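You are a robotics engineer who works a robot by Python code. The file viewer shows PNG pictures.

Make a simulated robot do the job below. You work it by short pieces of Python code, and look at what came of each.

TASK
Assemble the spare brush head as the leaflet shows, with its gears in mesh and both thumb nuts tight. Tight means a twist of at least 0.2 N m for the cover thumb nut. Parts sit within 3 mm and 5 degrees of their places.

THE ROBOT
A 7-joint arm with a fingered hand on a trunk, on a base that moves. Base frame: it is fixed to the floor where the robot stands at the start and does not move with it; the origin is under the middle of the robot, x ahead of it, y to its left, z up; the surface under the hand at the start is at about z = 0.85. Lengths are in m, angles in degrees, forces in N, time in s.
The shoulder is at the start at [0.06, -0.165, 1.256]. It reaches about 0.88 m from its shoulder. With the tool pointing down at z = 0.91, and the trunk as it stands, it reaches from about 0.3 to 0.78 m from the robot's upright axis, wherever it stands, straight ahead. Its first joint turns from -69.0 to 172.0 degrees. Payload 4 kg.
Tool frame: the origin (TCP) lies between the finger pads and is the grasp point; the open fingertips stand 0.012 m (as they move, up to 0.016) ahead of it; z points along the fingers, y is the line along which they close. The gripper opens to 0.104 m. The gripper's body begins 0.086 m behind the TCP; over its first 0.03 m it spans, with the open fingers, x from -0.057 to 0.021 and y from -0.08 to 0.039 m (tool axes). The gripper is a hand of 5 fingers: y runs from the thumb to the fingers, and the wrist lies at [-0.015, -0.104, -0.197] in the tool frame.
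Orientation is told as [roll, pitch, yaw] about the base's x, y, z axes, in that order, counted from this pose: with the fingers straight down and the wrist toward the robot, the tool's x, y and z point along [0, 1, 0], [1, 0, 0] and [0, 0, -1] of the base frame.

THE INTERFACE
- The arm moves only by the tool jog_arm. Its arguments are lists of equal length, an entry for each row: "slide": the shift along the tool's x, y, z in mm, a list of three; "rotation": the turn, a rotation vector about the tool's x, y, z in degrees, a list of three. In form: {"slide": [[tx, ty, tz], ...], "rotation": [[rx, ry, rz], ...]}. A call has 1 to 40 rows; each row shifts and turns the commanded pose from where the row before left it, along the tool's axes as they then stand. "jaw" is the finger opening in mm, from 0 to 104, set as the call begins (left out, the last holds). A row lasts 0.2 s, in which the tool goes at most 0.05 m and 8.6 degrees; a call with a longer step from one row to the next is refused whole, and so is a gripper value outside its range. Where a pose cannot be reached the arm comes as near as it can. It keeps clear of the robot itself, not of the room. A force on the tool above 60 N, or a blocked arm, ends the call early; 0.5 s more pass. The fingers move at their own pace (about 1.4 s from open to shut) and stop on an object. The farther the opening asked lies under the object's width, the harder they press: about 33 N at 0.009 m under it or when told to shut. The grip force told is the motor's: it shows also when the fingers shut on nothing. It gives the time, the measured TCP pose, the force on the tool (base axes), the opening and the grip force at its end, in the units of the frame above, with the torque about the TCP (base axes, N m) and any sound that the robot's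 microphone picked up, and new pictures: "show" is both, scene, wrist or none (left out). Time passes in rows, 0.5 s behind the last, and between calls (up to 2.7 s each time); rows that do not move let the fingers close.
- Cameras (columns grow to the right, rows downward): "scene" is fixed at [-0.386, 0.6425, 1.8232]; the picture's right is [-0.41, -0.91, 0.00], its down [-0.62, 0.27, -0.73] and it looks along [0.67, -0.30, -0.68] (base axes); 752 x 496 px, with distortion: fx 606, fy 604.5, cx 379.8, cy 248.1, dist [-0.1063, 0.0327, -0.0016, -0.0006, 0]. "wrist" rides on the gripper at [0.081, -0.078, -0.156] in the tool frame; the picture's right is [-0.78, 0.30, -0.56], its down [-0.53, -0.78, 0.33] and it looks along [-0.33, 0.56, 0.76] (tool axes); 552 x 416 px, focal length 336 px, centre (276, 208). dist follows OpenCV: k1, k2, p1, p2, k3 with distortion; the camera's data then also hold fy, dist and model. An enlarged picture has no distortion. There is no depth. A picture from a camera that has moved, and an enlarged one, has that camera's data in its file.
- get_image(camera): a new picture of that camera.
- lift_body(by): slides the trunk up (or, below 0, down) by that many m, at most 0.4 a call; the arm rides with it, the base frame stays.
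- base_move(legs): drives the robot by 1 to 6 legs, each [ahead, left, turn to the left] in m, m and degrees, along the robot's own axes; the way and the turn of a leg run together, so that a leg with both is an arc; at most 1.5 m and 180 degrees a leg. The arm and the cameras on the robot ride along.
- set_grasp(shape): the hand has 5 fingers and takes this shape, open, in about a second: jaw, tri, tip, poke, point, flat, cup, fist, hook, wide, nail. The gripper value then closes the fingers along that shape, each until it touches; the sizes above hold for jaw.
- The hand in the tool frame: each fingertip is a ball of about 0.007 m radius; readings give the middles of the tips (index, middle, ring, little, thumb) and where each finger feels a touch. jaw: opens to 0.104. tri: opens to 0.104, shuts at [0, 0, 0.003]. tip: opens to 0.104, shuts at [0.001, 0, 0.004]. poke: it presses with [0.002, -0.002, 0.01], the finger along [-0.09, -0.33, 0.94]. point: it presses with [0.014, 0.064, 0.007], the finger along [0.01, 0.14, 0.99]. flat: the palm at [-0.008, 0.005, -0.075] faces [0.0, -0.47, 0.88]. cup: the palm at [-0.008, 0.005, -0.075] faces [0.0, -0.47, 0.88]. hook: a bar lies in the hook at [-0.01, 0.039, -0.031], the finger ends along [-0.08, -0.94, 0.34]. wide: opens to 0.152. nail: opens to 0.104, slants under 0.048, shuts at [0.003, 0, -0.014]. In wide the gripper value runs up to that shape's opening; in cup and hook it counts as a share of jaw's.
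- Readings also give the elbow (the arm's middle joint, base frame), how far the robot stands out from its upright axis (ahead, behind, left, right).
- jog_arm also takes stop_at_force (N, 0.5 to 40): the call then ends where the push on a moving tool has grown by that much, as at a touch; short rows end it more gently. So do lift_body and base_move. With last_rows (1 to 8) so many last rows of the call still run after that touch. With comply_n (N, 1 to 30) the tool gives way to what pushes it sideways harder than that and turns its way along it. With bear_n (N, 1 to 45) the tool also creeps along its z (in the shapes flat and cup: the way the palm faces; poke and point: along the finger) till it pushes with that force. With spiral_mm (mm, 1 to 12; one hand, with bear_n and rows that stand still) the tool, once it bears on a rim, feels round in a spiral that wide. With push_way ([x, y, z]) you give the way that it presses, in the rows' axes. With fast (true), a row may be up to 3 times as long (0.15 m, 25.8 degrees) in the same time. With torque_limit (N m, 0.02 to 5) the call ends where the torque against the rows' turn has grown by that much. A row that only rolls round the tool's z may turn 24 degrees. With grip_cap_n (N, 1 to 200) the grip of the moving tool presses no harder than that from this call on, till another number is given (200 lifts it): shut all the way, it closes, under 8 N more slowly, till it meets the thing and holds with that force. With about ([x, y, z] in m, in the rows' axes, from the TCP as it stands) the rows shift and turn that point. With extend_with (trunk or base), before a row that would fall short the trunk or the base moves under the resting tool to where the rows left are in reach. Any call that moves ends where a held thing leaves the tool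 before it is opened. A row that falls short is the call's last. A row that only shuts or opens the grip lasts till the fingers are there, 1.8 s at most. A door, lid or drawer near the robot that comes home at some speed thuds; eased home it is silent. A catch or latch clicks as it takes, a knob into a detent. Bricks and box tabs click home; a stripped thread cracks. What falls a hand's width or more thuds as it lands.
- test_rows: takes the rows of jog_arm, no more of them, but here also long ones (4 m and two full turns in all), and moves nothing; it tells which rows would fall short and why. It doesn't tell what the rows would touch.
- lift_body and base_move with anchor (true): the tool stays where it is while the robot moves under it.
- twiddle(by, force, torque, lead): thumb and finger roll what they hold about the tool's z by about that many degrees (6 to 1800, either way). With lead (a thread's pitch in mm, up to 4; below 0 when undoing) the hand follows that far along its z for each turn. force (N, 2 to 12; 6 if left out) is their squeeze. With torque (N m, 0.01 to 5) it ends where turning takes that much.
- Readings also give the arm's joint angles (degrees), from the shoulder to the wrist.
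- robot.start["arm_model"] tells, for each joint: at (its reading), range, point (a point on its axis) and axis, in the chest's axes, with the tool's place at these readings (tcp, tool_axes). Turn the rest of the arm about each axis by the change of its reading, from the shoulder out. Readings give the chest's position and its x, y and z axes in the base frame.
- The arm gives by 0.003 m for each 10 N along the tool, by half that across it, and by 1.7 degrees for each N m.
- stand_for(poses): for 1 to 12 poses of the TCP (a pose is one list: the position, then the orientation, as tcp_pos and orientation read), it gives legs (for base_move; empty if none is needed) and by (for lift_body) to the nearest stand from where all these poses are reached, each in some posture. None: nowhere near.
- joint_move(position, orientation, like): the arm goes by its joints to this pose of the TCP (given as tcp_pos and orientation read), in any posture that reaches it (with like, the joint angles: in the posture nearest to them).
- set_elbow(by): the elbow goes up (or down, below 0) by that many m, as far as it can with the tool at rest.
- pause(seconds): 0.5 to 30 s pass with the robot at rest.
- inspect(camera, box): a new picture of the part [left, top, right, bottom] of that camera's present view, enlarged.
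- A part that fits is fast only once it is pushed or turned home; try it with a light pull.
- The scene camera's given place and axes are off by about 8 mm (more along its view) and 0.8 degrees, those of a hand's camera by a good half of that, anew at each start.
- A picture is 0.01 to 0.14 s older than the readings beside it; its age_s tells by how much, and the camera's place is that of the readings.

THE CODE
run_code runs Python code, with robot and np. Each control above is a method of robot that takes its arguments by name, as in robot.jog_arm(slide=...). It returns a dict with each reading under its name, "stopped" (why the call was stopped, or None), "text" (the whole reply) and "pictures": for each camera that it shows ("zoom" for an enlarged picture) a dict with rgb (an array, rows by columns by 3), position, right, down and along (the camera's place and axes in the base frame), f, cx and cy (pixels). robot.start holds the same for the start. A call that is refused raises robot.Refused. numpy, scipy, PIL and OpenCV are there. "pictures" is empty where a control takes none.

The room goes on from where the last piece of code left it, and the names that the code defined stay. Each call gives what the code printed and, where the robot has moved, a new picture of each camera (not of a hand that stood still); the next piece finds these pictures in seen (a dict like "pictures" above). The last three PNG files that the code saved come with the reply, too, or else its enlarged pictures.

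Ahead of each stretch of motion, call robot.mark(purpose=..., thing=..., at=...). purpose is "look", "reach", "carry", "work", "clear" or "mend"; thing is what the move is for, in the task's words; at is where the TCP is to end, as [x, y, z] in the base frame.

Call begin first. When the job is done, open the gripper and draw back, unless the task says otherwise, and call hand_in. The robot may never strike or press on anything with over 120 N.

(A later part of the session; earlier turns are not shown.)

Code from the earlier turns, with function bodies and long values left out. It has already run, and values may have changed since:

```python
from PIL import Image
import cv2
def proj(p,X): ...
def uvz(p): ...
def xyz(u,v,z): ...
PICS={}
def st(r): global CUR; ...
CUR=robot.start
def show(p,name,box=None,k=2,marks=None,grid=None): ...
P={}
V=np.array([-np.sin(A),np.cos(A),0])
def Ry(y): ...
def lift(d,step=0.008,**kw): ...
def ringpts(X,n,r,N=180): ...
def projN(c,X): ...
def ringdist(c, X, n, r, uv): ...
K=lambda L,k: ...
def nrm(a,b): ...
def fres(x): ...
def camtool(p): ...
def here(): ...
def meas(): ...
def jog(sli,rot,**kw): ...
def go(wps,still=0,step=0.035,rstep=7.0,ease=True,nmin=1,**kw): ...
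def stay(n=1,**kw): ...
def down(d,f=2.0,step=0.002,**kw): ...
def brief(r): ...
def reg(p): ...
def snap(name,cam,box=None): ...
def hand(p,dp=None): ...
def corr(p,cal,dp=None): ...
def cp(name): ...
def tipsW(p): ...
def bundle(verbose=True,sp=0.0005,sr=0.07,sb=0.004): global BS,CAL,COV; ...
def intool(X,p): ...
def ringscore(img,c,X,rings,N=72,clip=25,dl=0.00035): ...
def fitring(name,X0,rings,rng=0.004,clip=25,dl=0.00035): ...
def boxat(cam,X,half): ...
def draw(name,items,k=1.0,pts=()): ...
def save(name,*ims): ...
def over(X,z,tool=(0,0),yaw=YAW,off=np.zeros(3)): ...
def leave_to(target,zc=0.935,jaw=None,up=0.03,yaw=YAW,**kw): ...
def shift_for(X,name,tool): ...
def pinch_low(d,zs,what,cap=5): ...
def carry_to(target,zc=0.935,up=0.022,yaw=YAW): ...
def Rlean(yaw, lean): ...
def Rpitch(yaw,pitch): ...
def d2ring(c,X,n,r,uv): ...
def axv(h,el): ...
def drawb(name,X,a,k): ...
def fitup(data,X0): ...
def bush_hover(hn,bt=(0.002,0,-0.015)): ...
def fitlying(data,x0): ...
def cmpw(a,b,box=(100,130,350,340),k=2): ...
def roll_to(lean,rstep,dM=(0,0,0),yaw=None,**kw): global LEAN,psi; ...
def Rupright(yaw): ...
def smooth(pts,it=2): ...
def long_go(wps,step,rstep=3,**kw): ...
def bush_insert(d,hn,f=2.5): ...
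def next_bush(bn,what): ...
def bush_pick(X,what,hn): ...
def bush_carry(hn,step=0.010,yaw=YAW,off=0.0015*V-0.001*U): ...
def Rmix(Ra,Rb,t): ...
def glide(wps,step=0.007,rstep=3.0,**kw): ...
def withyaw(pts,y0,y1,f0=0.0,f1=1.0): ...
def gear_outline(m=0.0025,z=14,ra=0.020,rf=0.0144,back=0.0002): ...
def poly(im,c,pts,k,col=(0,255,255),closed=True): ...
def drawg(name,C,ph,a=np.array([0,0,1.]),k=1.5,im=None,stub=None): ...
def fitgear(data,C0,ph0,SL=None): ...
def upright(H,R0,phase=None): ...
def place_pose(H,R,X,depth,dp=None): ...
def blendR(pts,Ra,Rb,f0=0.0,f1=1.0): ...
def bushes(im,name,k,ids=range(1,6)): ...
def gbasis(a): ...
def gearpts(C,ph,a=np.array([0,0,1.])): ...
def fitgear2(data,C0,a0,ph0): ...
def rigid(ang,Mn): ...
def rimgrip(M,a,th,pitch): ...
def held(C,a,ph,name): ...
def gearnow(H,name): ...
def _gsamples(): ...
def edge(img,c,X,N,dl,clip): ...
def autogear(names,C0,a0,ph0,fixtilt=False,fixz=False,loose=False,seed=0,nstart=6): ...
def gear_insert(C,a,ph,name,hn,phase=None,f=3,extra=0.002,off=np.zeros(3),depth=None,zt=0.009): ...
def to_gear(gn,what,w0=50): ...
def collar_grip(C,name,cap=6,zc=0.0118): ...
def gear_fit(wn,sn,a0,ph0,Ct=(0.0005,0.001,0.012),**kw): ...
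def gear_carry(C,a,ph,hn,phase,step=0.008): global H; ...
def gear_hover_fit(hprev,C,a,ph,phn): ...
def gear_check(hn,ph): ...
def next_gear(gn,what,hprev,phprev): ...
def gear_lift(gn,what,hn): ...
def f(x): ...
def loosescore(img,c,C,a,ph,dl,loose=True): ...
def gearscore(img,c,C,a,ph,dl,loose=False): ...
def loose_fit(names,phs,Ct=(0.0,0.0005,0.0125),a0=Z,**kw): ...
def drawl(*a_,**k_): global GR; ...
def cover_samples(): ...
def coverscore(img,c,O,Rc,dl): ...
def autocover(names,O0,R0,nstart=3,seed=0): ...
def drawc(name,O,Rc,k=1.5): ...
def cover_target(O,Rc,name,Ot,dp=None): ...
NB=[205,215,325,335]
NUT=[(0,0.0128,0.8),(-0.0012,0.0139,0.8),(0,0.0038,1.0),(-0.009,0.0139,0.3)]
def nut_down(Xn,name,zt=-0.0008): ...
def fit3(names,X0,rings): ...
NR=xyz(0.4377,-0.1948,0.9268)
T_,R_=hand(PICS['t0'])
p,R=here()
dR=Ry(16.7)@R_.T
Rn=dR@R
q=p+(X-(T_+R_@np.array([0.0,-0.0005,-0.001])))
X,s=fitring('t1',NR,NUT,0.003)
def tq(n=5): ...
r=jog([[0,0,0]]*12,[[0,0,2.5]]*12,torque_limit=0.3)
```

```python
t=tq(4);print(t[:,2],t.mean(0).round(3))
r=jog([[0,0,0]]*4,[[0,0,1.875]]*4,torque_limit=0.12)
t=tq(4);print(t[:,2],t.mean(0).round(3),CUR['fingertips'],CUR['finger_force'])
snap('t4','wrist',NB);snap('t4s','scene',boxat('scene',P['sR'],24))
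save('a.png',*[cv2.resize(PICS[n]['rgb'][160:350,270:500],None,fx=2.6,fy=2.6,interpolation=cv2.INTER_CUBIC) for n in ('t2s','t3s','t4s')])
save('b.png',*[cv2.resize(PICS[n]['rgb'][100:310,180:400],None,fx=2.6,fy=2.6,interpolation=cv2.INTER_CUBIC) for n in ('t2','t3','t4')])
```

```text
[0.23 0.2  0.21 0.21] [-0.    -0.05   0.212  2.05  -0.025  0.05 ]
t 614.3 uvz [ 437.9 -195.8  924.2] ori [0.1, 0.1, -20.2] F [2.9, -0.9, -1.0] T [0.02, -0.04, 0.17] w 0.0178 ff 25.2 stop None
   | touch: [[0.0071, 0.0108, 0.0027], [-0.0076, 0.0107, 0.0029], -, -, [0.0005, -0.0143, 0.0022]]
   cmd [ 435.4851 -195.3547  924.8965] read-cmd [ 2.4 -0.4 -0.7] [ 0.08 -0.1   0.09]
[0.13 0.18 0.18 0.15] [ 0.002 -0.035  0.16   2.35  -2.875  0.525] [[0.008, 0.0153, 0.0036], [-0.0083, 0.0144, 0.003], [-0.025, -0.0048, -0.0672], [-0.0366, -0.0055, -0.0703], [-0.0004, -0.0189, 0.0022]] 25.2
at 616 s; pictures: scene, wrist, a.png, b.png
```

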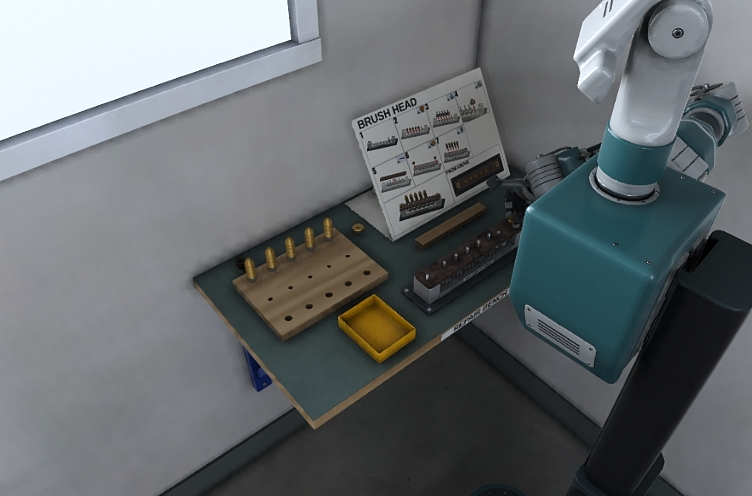

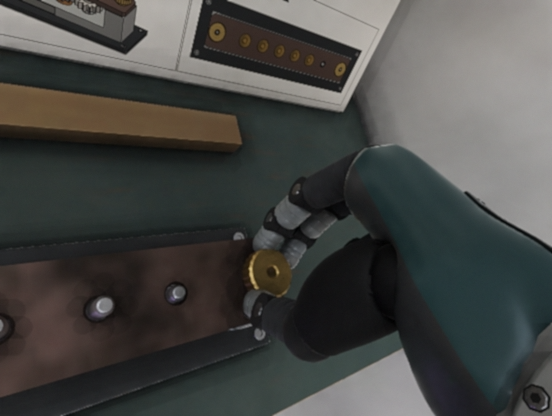

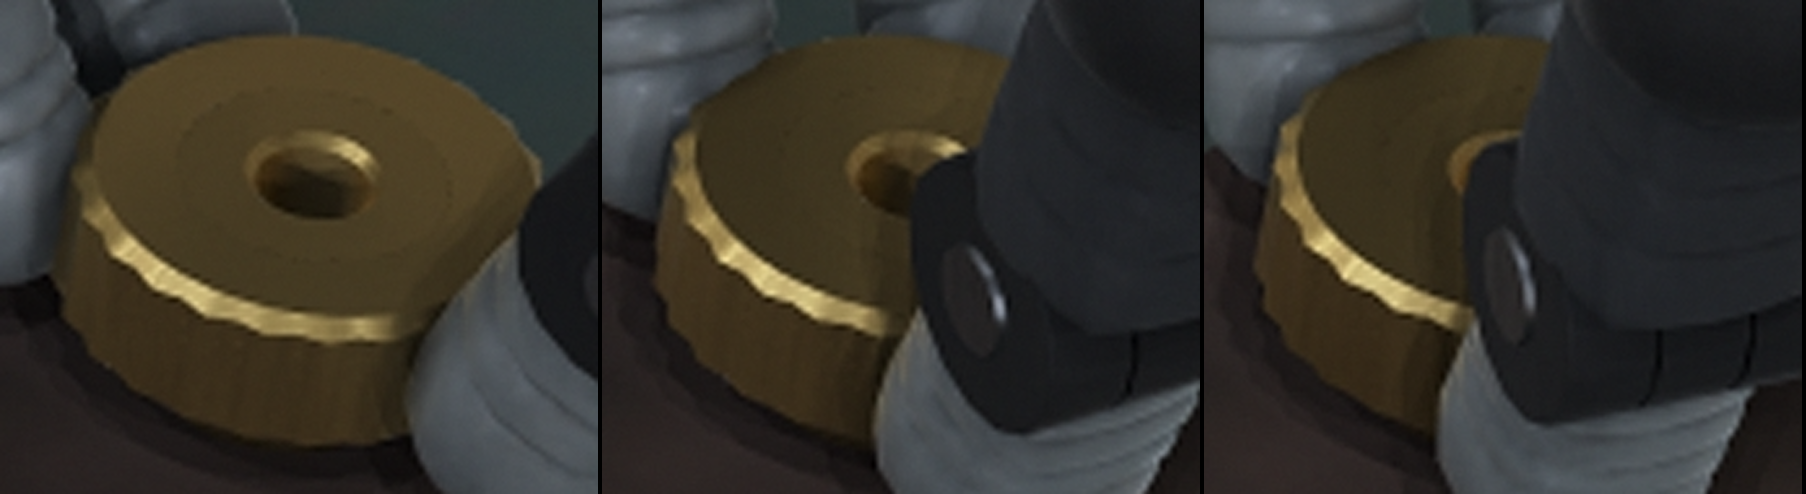

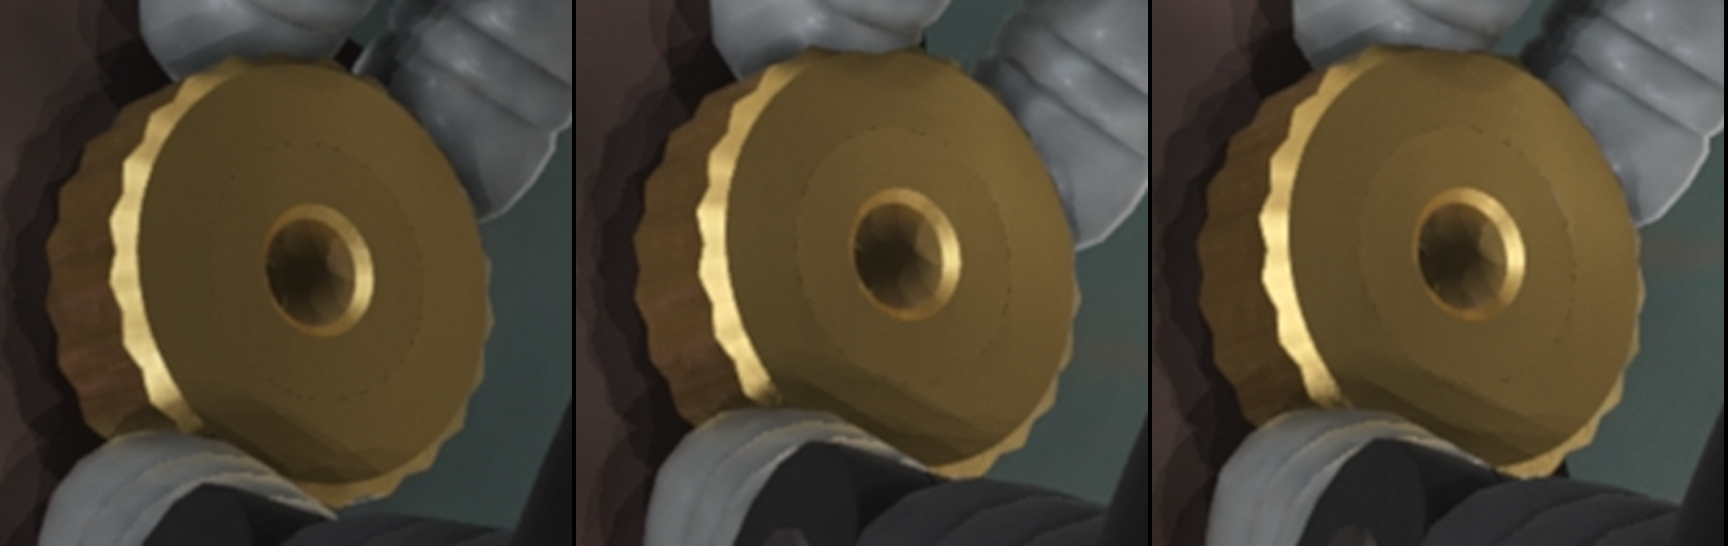

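```python
from scipy.ndimage import map_coordinates
def unwrap(name,X,rs,dz=0.0,n=720):
    c=cp(name);img=PICS[name]['rgb'].astype(np.float32)
    th=np.radians(np.arange(n)*360/n);out=[]
    for r_ in rs:
        pts=np.array([proj(c,X+[r_*np.cos(t),r_*np.sin(t),dz]) for t in th])
        out.append(np.stack([map_coordinates(img[...,k],[pts[:,1],pts[:,0]],order=1) for k in range(3)],-1))
    return np.array(out)
ims=[]
for n in ('n4','n5','t1','t2','t3','t4'):
    X,s=fitring(n,NR,NUT,0.003)
    u_=unwrap(n,X,np.linspace(0.0115,0.0155,30),-0.001,1440)
    ims.append(u_);ims.append(np.zeros((4,1440,3)))
    u2=unwrap(n,X,np.linspace(0.0,0.0045,30),-0.0005,1440)*1.8
    ims.append(u2);ims.append(np.full((8,1440,3),255))
a=np.clip(np.vstack(ims)*1.3,0,255).astype(np.uint8)
Image.fromarray(cv2.resize(a,None,fx=1.3,fy=2)).save('a.png')
```

```text
at 616 s; pictures: a.png
```

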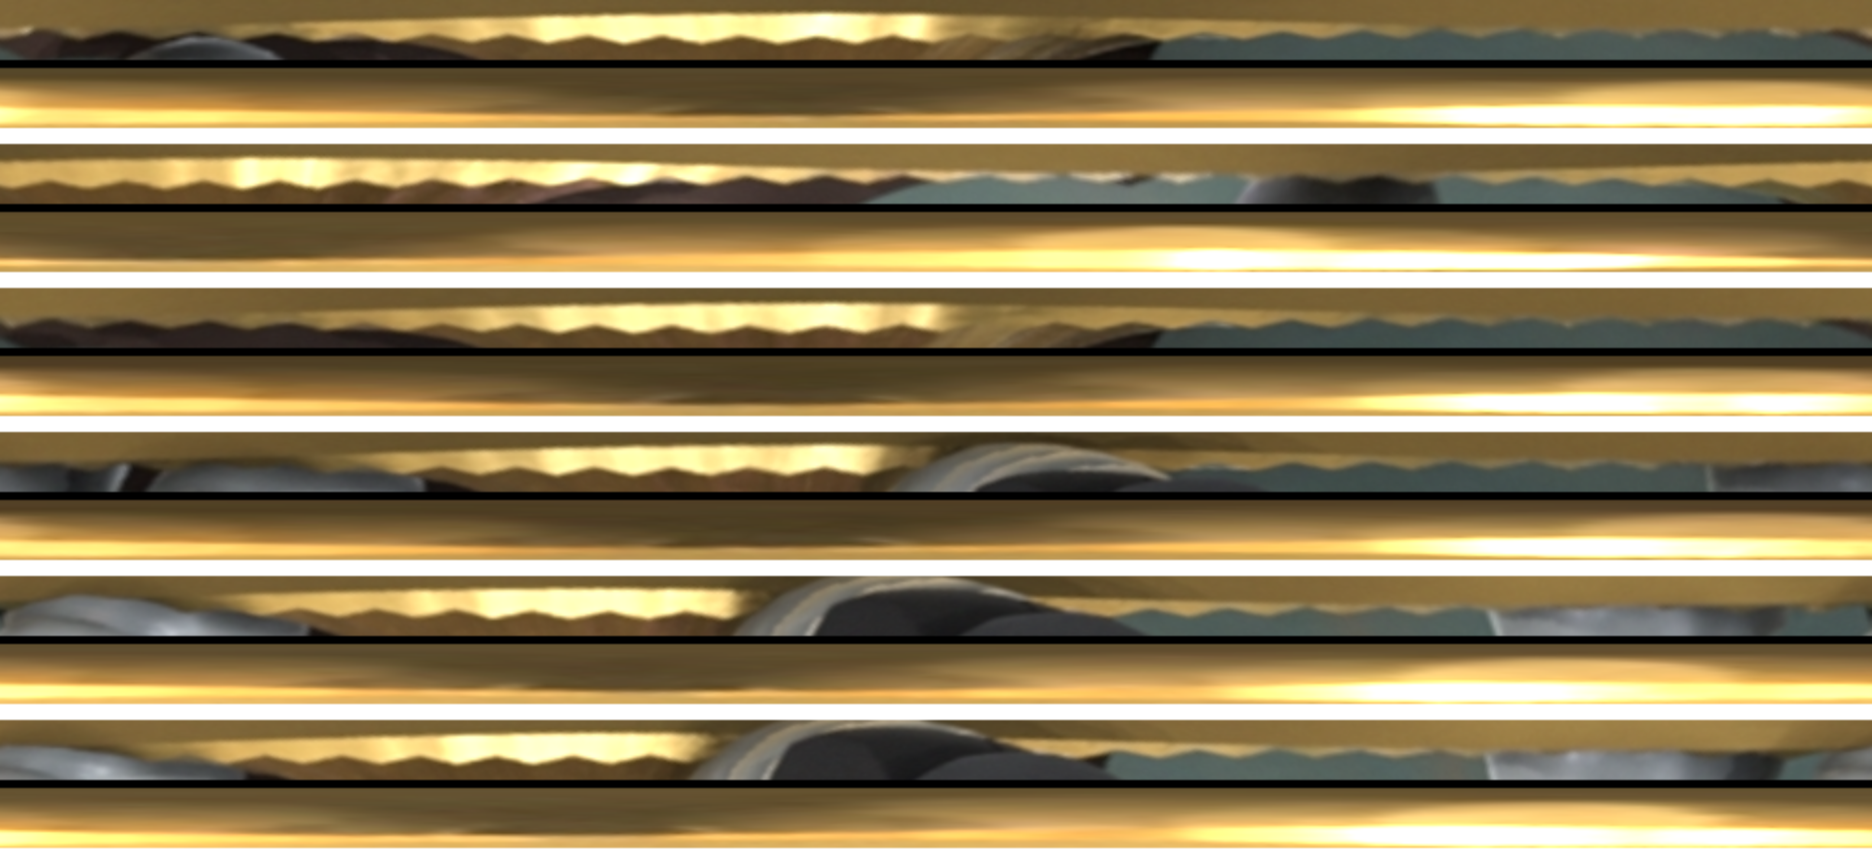

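```python
r=jog([[0,0,0]]*12,[[0,0,2.5]]*12,torque_limit=0.2)
t=tq(2);print(t[:,2],t.mean(0).round(3),CUR['fingertips'],CUR['finger_force'])
snap('t5','wrist',NB);snap('t5s','scene',boxat('scene',P['sR'],24))
def knurl(names,X0=NR):
    ims=[]
    for n in names:
        X,s=fitring(n,X0,NUT,0.003)
        ims.append(unwrap(n,X,np.linspace(0.0115,0.0155,30),-0.001,1440));ims.append(np.zeros((4,1440,3)))
    return cv2.resize(np.clip(np.vstack(ims)*1.3,0,255).astype(np.uint8),None,fx=1.3,fy=2)
save('b.png',knurl(['t2','t3','t4','t5']))
save('a.png',show(PICS['t5'],None,k=1.5),show(PICS['t5s'],None,k=1.2))
```

```text
t 620.8 uvz [ 441.3 -200.6  925.5] ori [0.1, -0.5, -50.7] F [15.3, -7.4, 1.4] T [-0.04, -0.02, 0.03] w 0.0051 ff 24.5 stop None
   | touch: [-, [-0.0066, 0.0063, 0.0044], -, -, -]
   cmd [ 435.4851 -195.3547  924.8965] read-cmd [ 5.8 -5.2  0.6] [-0.37 -0.55 -0.41]
[ 0.   -0.02] [ -0.025  -0.02   -0.01    9.5   -14.25    0.15 ] [[0.0129, 0.0067, 0.004], [-0.0095, 0.0038, 0.0031], [-0.025, -0.0048, -0.0672], [-0.0366, -0.0055, -0.0703], [0.0197, 0.0061, -0.0048]] 25.0
at 622 s; pictures: scene, wrist, b.png, a.png
```

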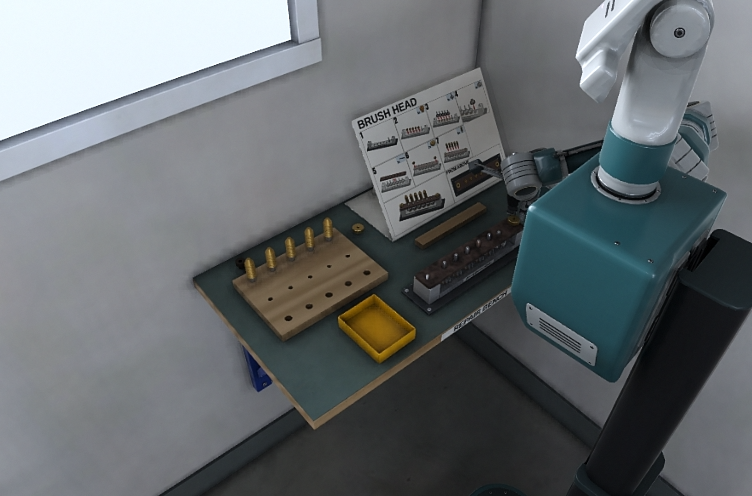

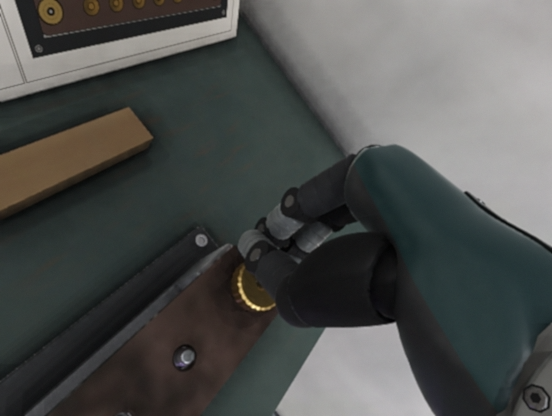

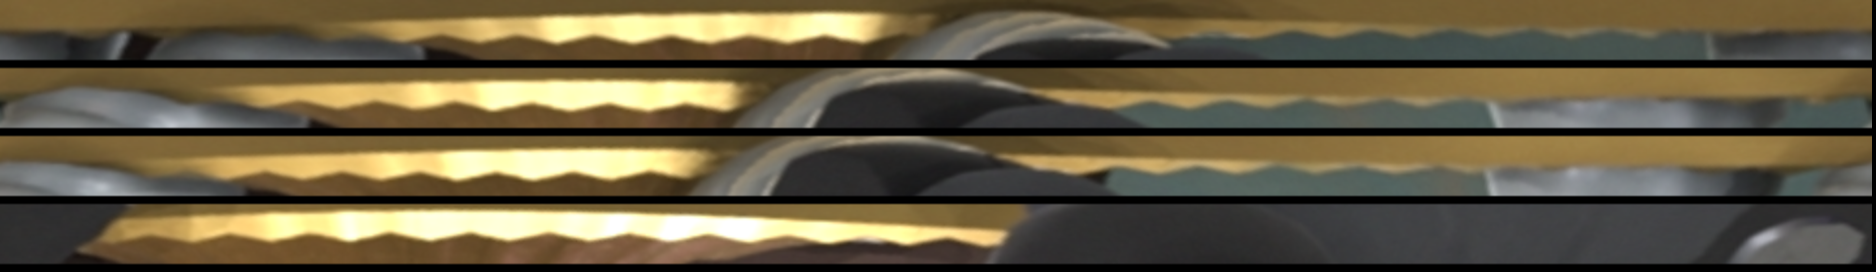

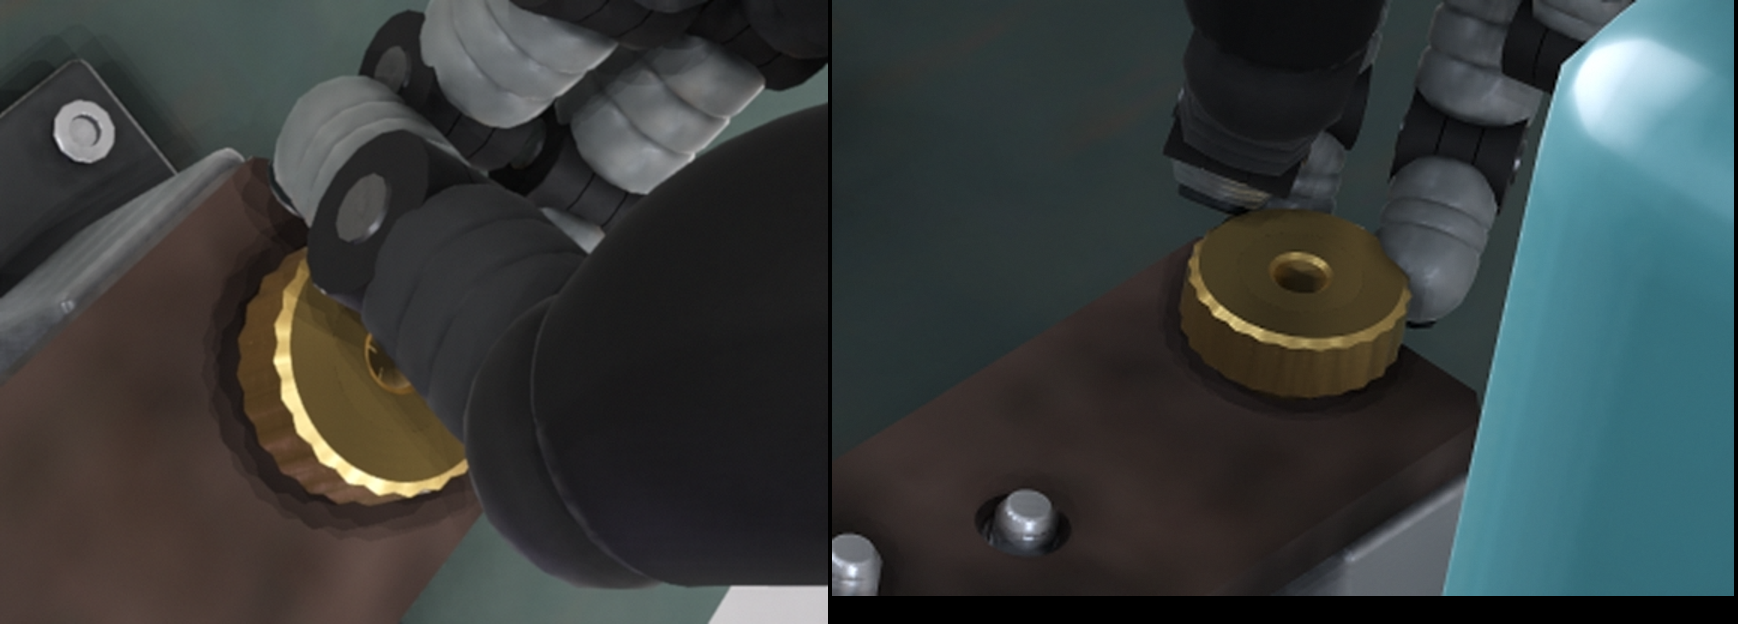

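```python
p,R=here()
robot.mark(purpose='mend',thing='right thumb nut',at=list(p+[0,0,0.016]))
up=list(R.T@np.array([0,0,4.0]))
r=jog([[0,0,0],[0,0,0],up,up,up,up],[[0,0,0]]*6,jaw=46)
print(r['fingertips'])
p,R=here()
r=go([(p,Ry(17.0))],rstep=8)
print(r['fingertips'])
snap('t6','wrist',[190,220,320,340]);snap('t6s','scene',boxat('scene',P['sR'],24))
for n in ('n3s','n4s','n5s','t2s','t3s','t5s','t6s'):
    print(n,(uvz(fitring(n,NR+[0,0,0.0037*(n=='n3s')],NUT,0.002)[0])*1000).round(2))
save('b.png',knurl(['n4','t1','t2','t3','t4','t6']))
save('a.png',show(PICS['t6'],None,k=1.5),show(PICS['t6s'],None,k=1.2))
```

```text
t 626.2 uvz [ 436.4 -195.5  941. ] ori [-0.1, -0.2, -50.4] F [-0.7, 0.1, -0.2] T [0.02, -0.03, 0.0] w 0.0472 ff 0.0 stop None
   cmd [ 435.4851 -195.3547  940.8965] read-cmd [ 1.  -0.1  0.1] [-0.26 -0.21 -0.11]
[[0.0088, 0.0299, 0.004], [-0.0088, 0.0298, 0.0043], [-0.0247, -0.0064, -0.0563], [-0.035, -0.0078, -0.0616], [-0.0003, -0.0302, 0.0035]]
t 628.8 uvz [ 437.9 -195.   942.1] ori [-0.3, -0.1, 16.6] F [0.5, 0.9, 0.8] T [0.01, 0.01, -0.03] w 0.0466 ff 0.1 stop None
   cmd [ 435.4851 -195.3547  940.8965] read-cmd [2.5 0.4 1.2] [-0.26 -0.18 -0.4 ]
[[0.0088, 0.0299, 0.004], [-0.0088, 0.0298, 0.0043], [-0.0247, -0.0064, -0.0563], [-0.035, -0.0078, -0.0616], [-0.0003, -0.0302, 0.0035]]
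n3s [ 437.83 -195.17  930.5 ]
n4s [ 437.68 -194.94  926.8 ]
n5s [ 437.66 -194.85  926.8 ]
t2s [ 437.63 -194.73  926.8 ]
t3s [ 437.69 -194.76  926.8 ]
t5s [ 437.53 -194.64  926.8 ]
t6s [ 437.55 -194.93  926.8 ]
at 629 s; pictures: scene, wrist, b.png, a.png
```

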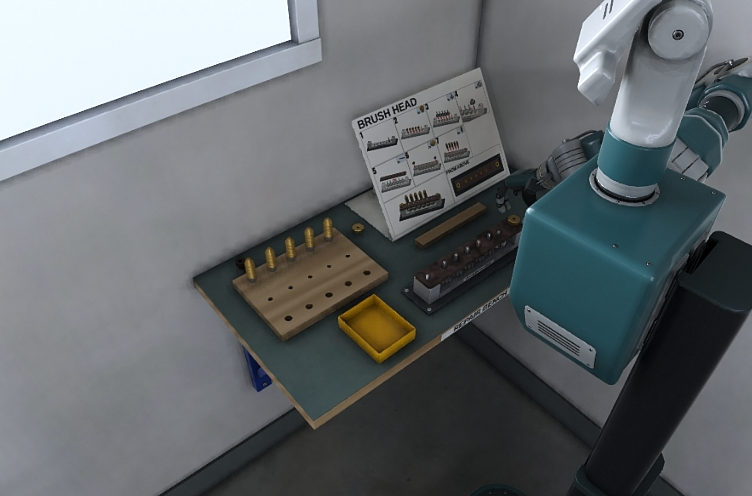

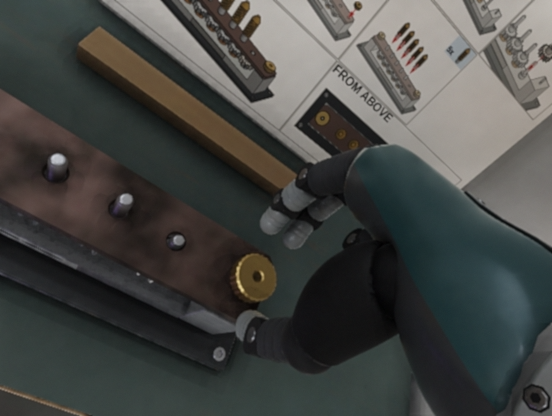

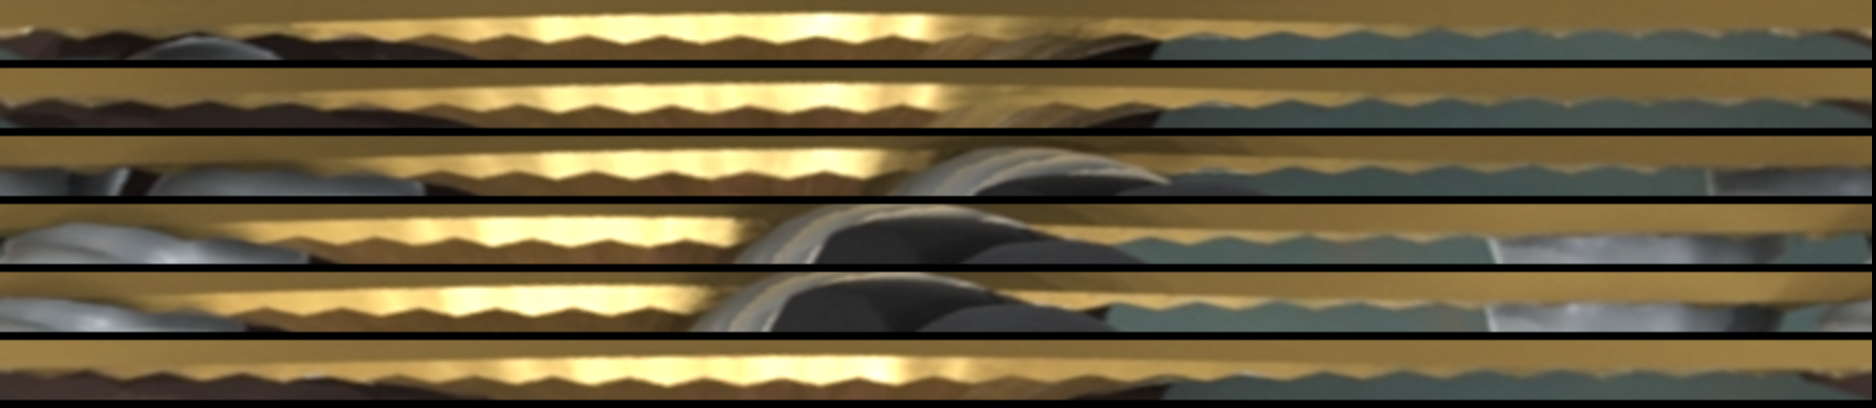

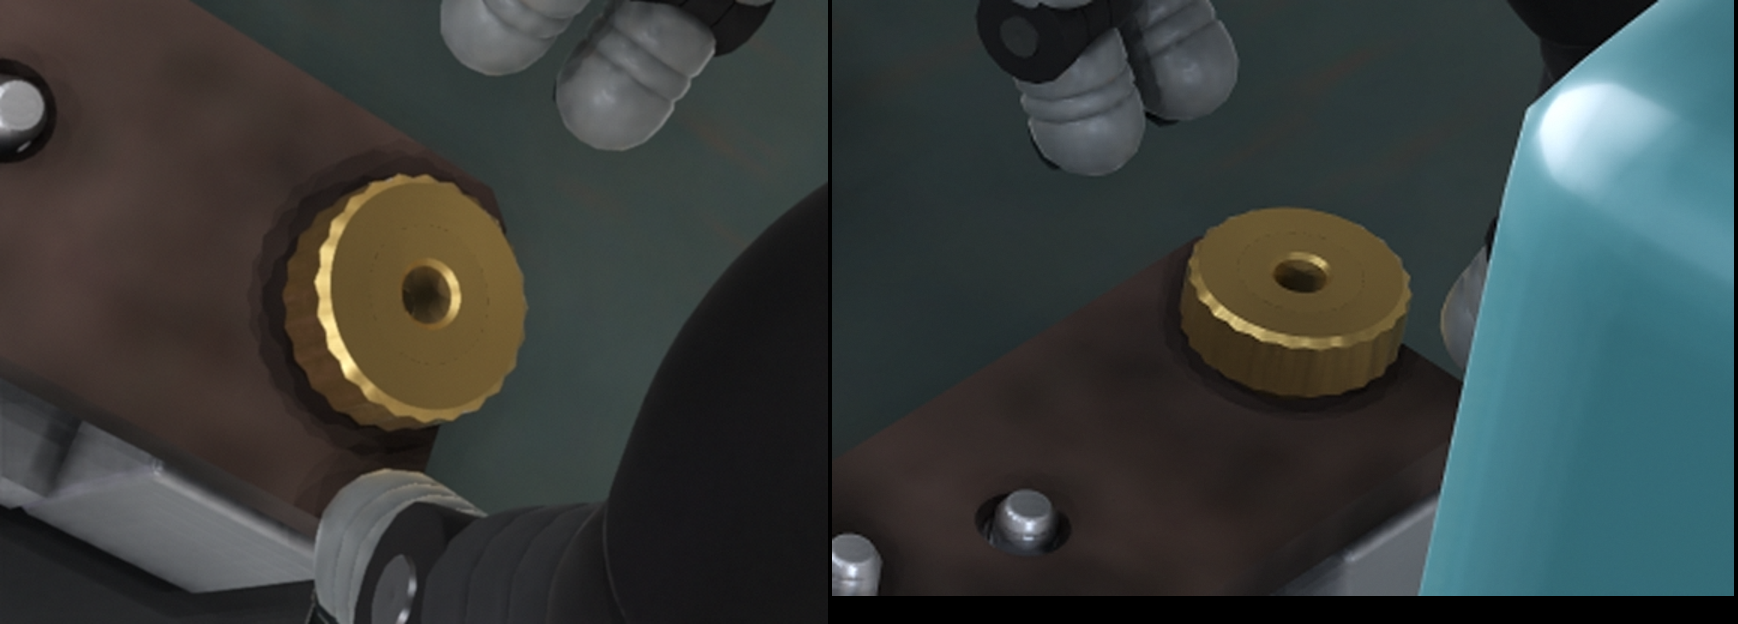

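```python
p,R=here()
q=xyz(0.4350,-0.1954,0.9249)
robot.mark(purpose='reach',thing='right thumb nut',at=list(q))
go([(q+[0,0,0.004],R),(q,R)],step=0.005,jaw=40)
r=stay(4,jaw=0,grip_cap_n=25)
print(r['fingertips'])
robot.mark(purpose='work',thing='right thumb nut',at=list(q))
snap('u0','wrist',NB)
names=['u0']
for i in range(4):
    r=jog([[0,0,0]]*2,[[0,0,2.5]]*2)
    ft=np.array(r['fingertips'])*1000;print('   tips',ft[[0,1,4]].tolist())
    snap('u%d'%(i+1),'wrist',NB);names.append('u%d'%(i+1))
    F=np.array(r['wrist_force'])
    if r['torque'][2]>0.33 or np.linalg.norm(F)>5 or abs(ft[4,0])>3 or ft[4,2]<0.5: break
save('b.png',knurl(names))
save('a.png',show(PICS['u0'],None,k=1.5),show(PICS[names[-1]],None,k=1.5))
```

```text
t 630.1 uvz [ 436.1 -194.9  926. ] ori [-0.2, -0.2, 16.5] F [0.7, -0.1, -0.5] T [0.05, 0.0, 0.0] w 0.0401 ff 0.0 stop None
   cmd [ 435.  -195.4  924.9] read-cmd [1.1 0.5 1.1] [-0.13 -0.25 -0.5 ]
t 632.0 uvz [ 435.9 -194.7  925.6] ori [-0.2, 0.0, 16.5] F [0.6, 0.9, 0.4] T [-0.01, -0.04, 0.03] w 0.0165 ff 25.3 stop None
   | mean force: [0.56, 0.54, 0.05]
   | touch: [[0.009, 0.0121, 0.0046], [-0.0076, 0.0127, 0.0036], -, -, [-0.0005, -0.0119, 0.0025]]
   cmd [ 435.  -195.4  924.9] read-cmd [0.9 0.7 0.7] [-0.19 -0.06 -0.5 ]
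[[0.0102, 0.0163, 0.0039], [-0.0097, 0.017, 0.0042], [-0.0253, -0.0075, -0.0635], [-0.0364, -0.007, -0.0675], [0.0004, -0.0169, 0.0032]]
t 632.7 uvz [ 436.5 -193.1  925.6] ori [0.1, -0.2, 12.1] F [-0.4, 0.5, -0.1] T [0.02, -0.03, 0.12] w 0.0164 ff 25.0 stop None
   | touch: [[0.0075, 0.0117, 0.004], [-0.0076, 0.0124, 0.0045], -, -, [-0.001, -0.0125, 0.0018]]
   cmd [ 435.  -195.4  924.9] read-cmd [1.5 2.3 0.7] [ 0.14 -0.17  0.1 ]
   tips [[9.700000000000001, 15.299999999999999, 4.2], [-9.700000000000001, 17.0, 4.2], [-2.4, -17.2, 1.9]]
t 633.6 uvz [ 436.7 -193.1  925.7] ori [0.2, -0.1, 7.2] F [0.5, 2.3, -0.3] T [0.02, -0.06, 0.22] w 0.0158 ff 24.8 stop None
   | touch: [[0.0071, 0.0116, 0.004], [-0.0087, 0.0129, 0.0046], -, -, [-0.0013, -0.0134, 0.0025]]
   cmd [ 435.  -195.4  924.9] read-cmd [1.7 2.3 0.8] [ 0.21 -0.07  0.2 ]
   tips [[9.700000000000001, 15.299999999999999, 4.2], [-9.299999999999999, 16.8, 4.5], [-1.8, -16.400000000000002, 3.0]]
t 634.6 uvz [ 437.1 -192.9  926.4] ori [0.1, -0.2, 2.2] F [0.9, 6.7, -0.5] T [0.0, -0.01, 0.27] w 0.0157 ff 25.3 stop None
   | touch: [[0.0056, 0.0112, 0.0046], [-0.0084, 0.0132, 0.005], -, -, [0.0015, -0.0119, 0.0031]]
   cmd [ 435.  -195.4  924.9] read-cmd [2.1 2.5 1.5] [ 0.11 -0.2   0.2 ]
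   tips [[8.200000000000001, 14.4, 3.8], [-10.5, 16.400000000000002, 4.6], [3.9, -16.9, 2.7]]
at 635 s; pictures: scene, wrist, b.png, a.png
```

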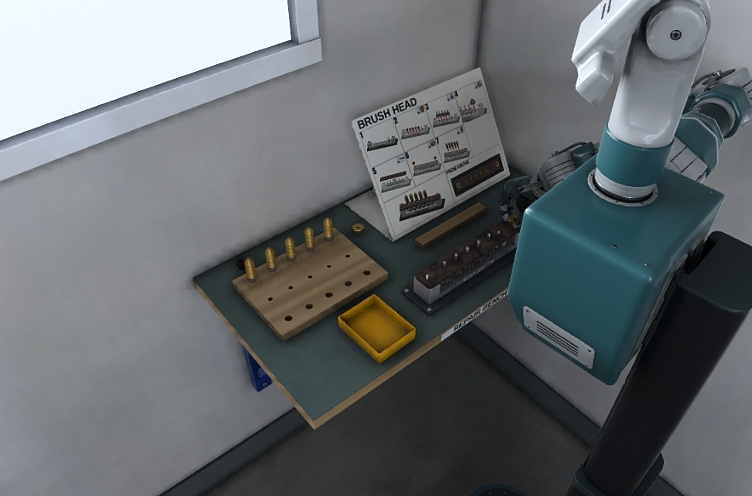

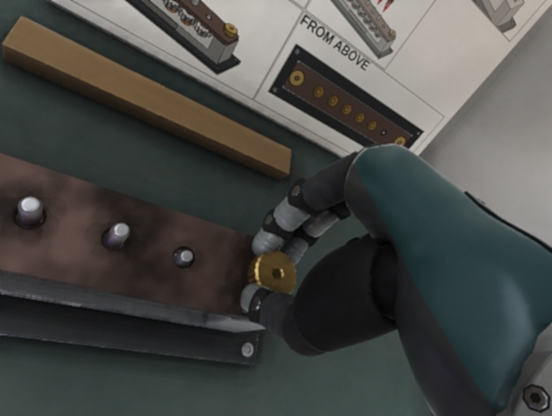

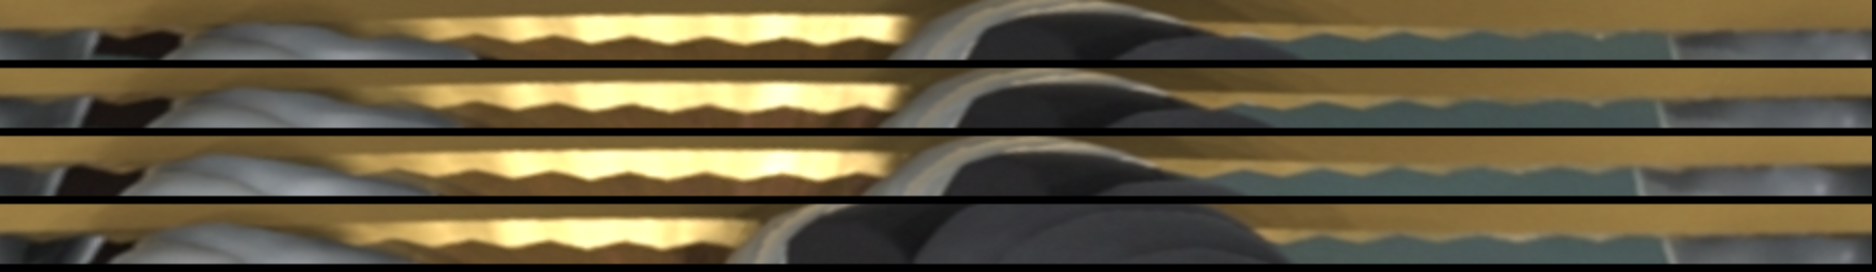

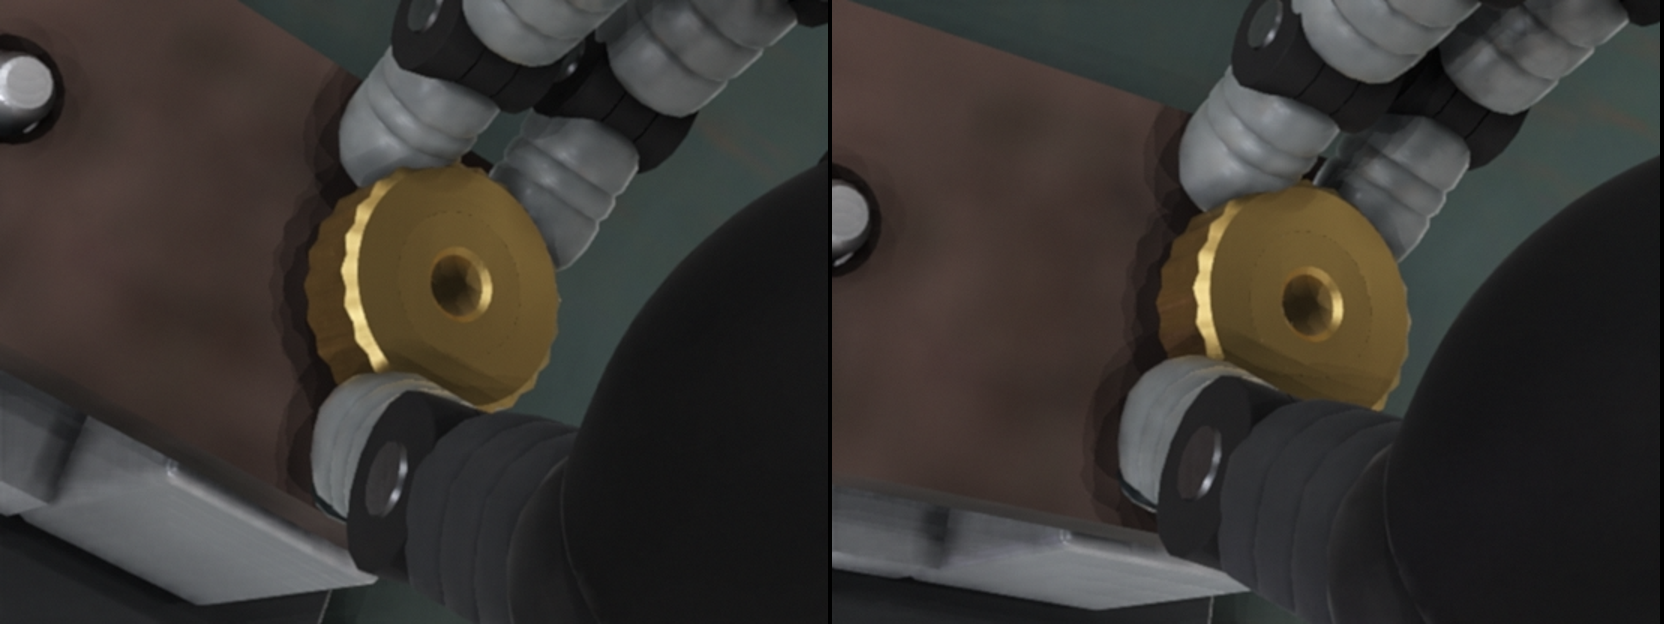

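```python
r=jog([[-1.4,0,0]]*2,[[0,0,2.0]]*2)
ft=np.array(r['fingertips'])*1000;print('   tips',ft[[0,1,4]].round(1).tolist())
snap('u4','wrist',NB);names.append('u4')
if r['torque'][2]<0.33 and abs(ft[4,0])<5 and np.linalg.norm(r['wrist_force'])<7:
    r=jog([[0,0,0]]*2,[[0,0,2.5]]*2)
    ft=np.array(r['fingertips'])*1000;print('   tips',ft[[0,1,4]].round(1).tolist())
    snap('u5','wrist',NB);names.append('u5')
save('b.png',knurl(names))
save('a.png',show(PICS['u4'],None,k=1.5),show(PICS[names[-1]],None,k=1.5))
```

```text
t 635.6 uvz [ 436.9 -193.1  926.5] ori [0.5, -0.3, -1.5] F [2.0, 11.4, 0.8] T [0.02, -0.01, 0.27] w 0.0159 ff 25.4 stop None
   | touch: [[0.0055, 0.0122, 0.0045], [-0.0073, 0.0146, 0.0039], -, -, [0.0012, -0.0113, 0.0028]]
   cmd [ 434.2424 -198.0951  924.9   ] read-cmd [2.7 5.  1.6] [ 0.49 -0.32  0.5 ]
   tips [[9.4, 14.1, 3.8], [-8.1, 17.7, 4.1], [1.4, -17.7, 3.7]]
at 636 s; pictures: scene, wrist, b.png, a.png
```

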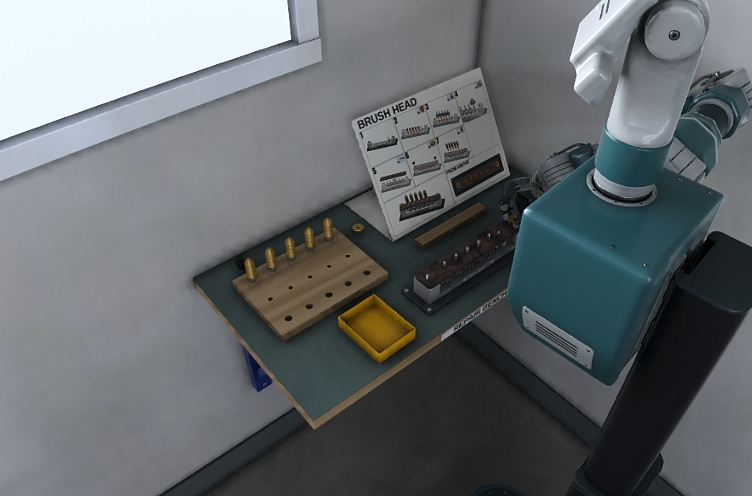

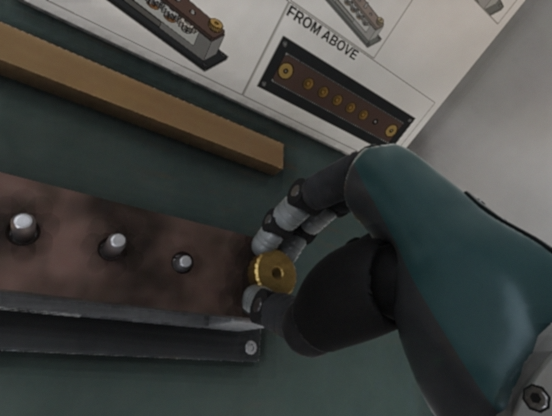

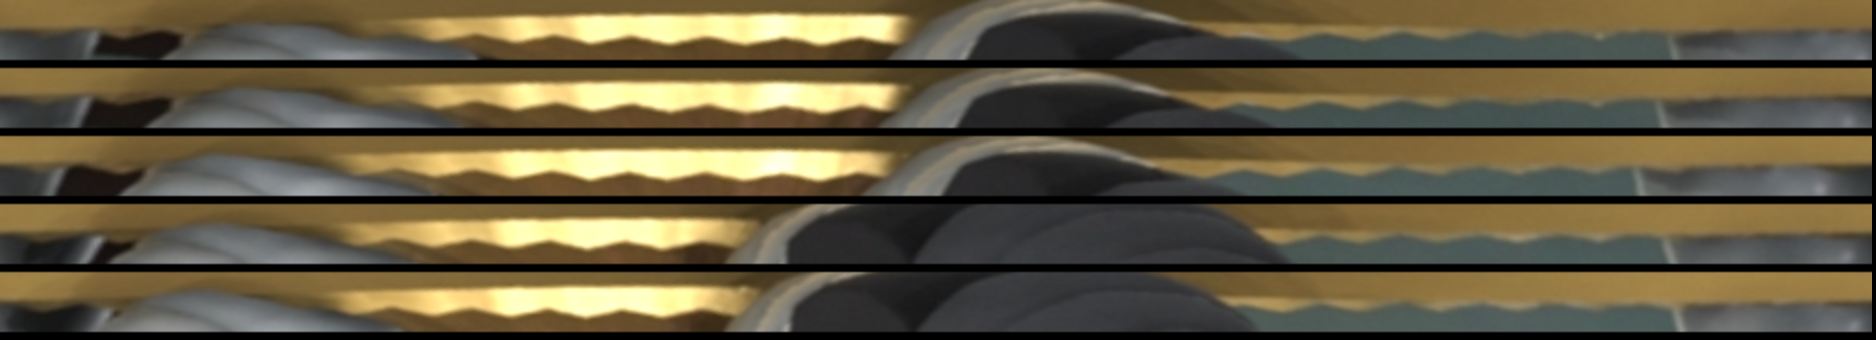

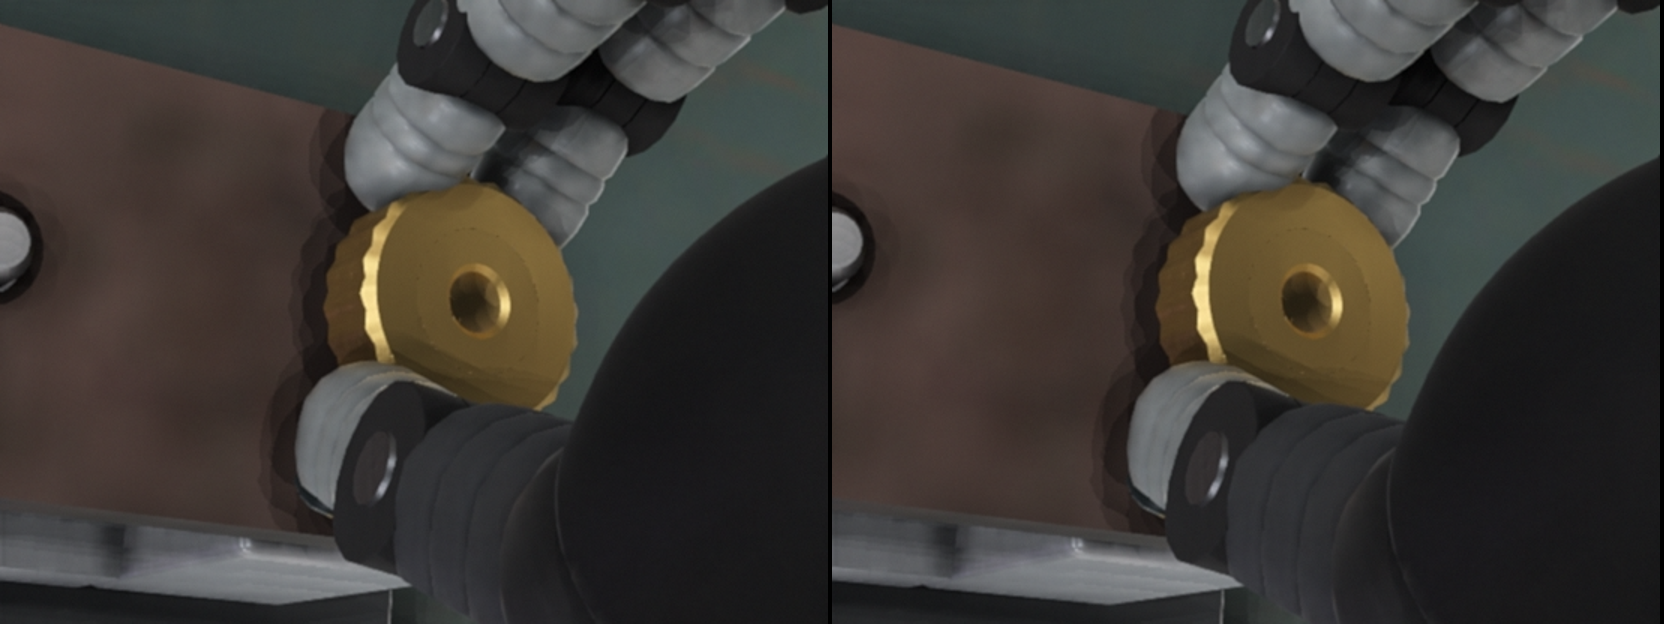

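```python
r=jog([[0,0,0]]*4,[[0,0,2.0]]*4,torque_limit=0.1)
ft=np.array(r['fingertips'])*1000;print('   tips',ft[[0,1,4]].round(1).tolist())
snap('u5','wrist',NB);names.append('u5')
p,R=here()
robot.mark(purpose='clear',thing='right thumb nut',at=list(p+[0,0,0.02]))
up=list(R.T@(np.array([0,0,5.0])+0.7*V))
r=jog([[0,0,0],[0,0,0],up,up,up,up],[[0,0,0]]*6,jaw=46)
snap('u6','wrist',[190,220,320,340]);names.append('u6')
save('b.png',knurl(names))
save('a.png',show(PICS['u5'],None,k=1.5),show(PICS['u6'],None,k=1.5))
```

```text
t 636.6 uvz [ 437.9 -194.2  925.3] ori [0.6, -0.5, -9.5] F [1.2, 8.7, 0.4] T [0.04, -0.07, 0.14] w 0.0158 ff 25.1 stop None
   | touch: [[0.0067, 0.0108, 0.004], [-0.0058, 0.0139, 0.0044], -, -, [0.0013, -0.0132, 0.0024]]
   cmd [ 434.2424 -198.0951  924.9   ] read-cmd [3.6 3.9 0.4] [ 0.51 -0.59  0.5 ]
   tips [[9.7, 16.0, 4.0], [-7.9, 17.0, 4.3], [0.6, -17.5, 2.5]]
t 640.2 uvz [ 437.7 -193.6  944.8] ori [-0.2, -0.1, -10.3] F [1.0, 1.2, -0.4] T [-0.01, 0.0, -0.01] w 0.0457 ff 0.1 stop None
   cmd [ 434.2424 -195.2951  944.9   ] read-cmd [ 3.5  1.7 -0.1] [-0.21 -0.06 -0.3 ]
at 640 s; pictures: scene, wrist, b.png, a.png
```

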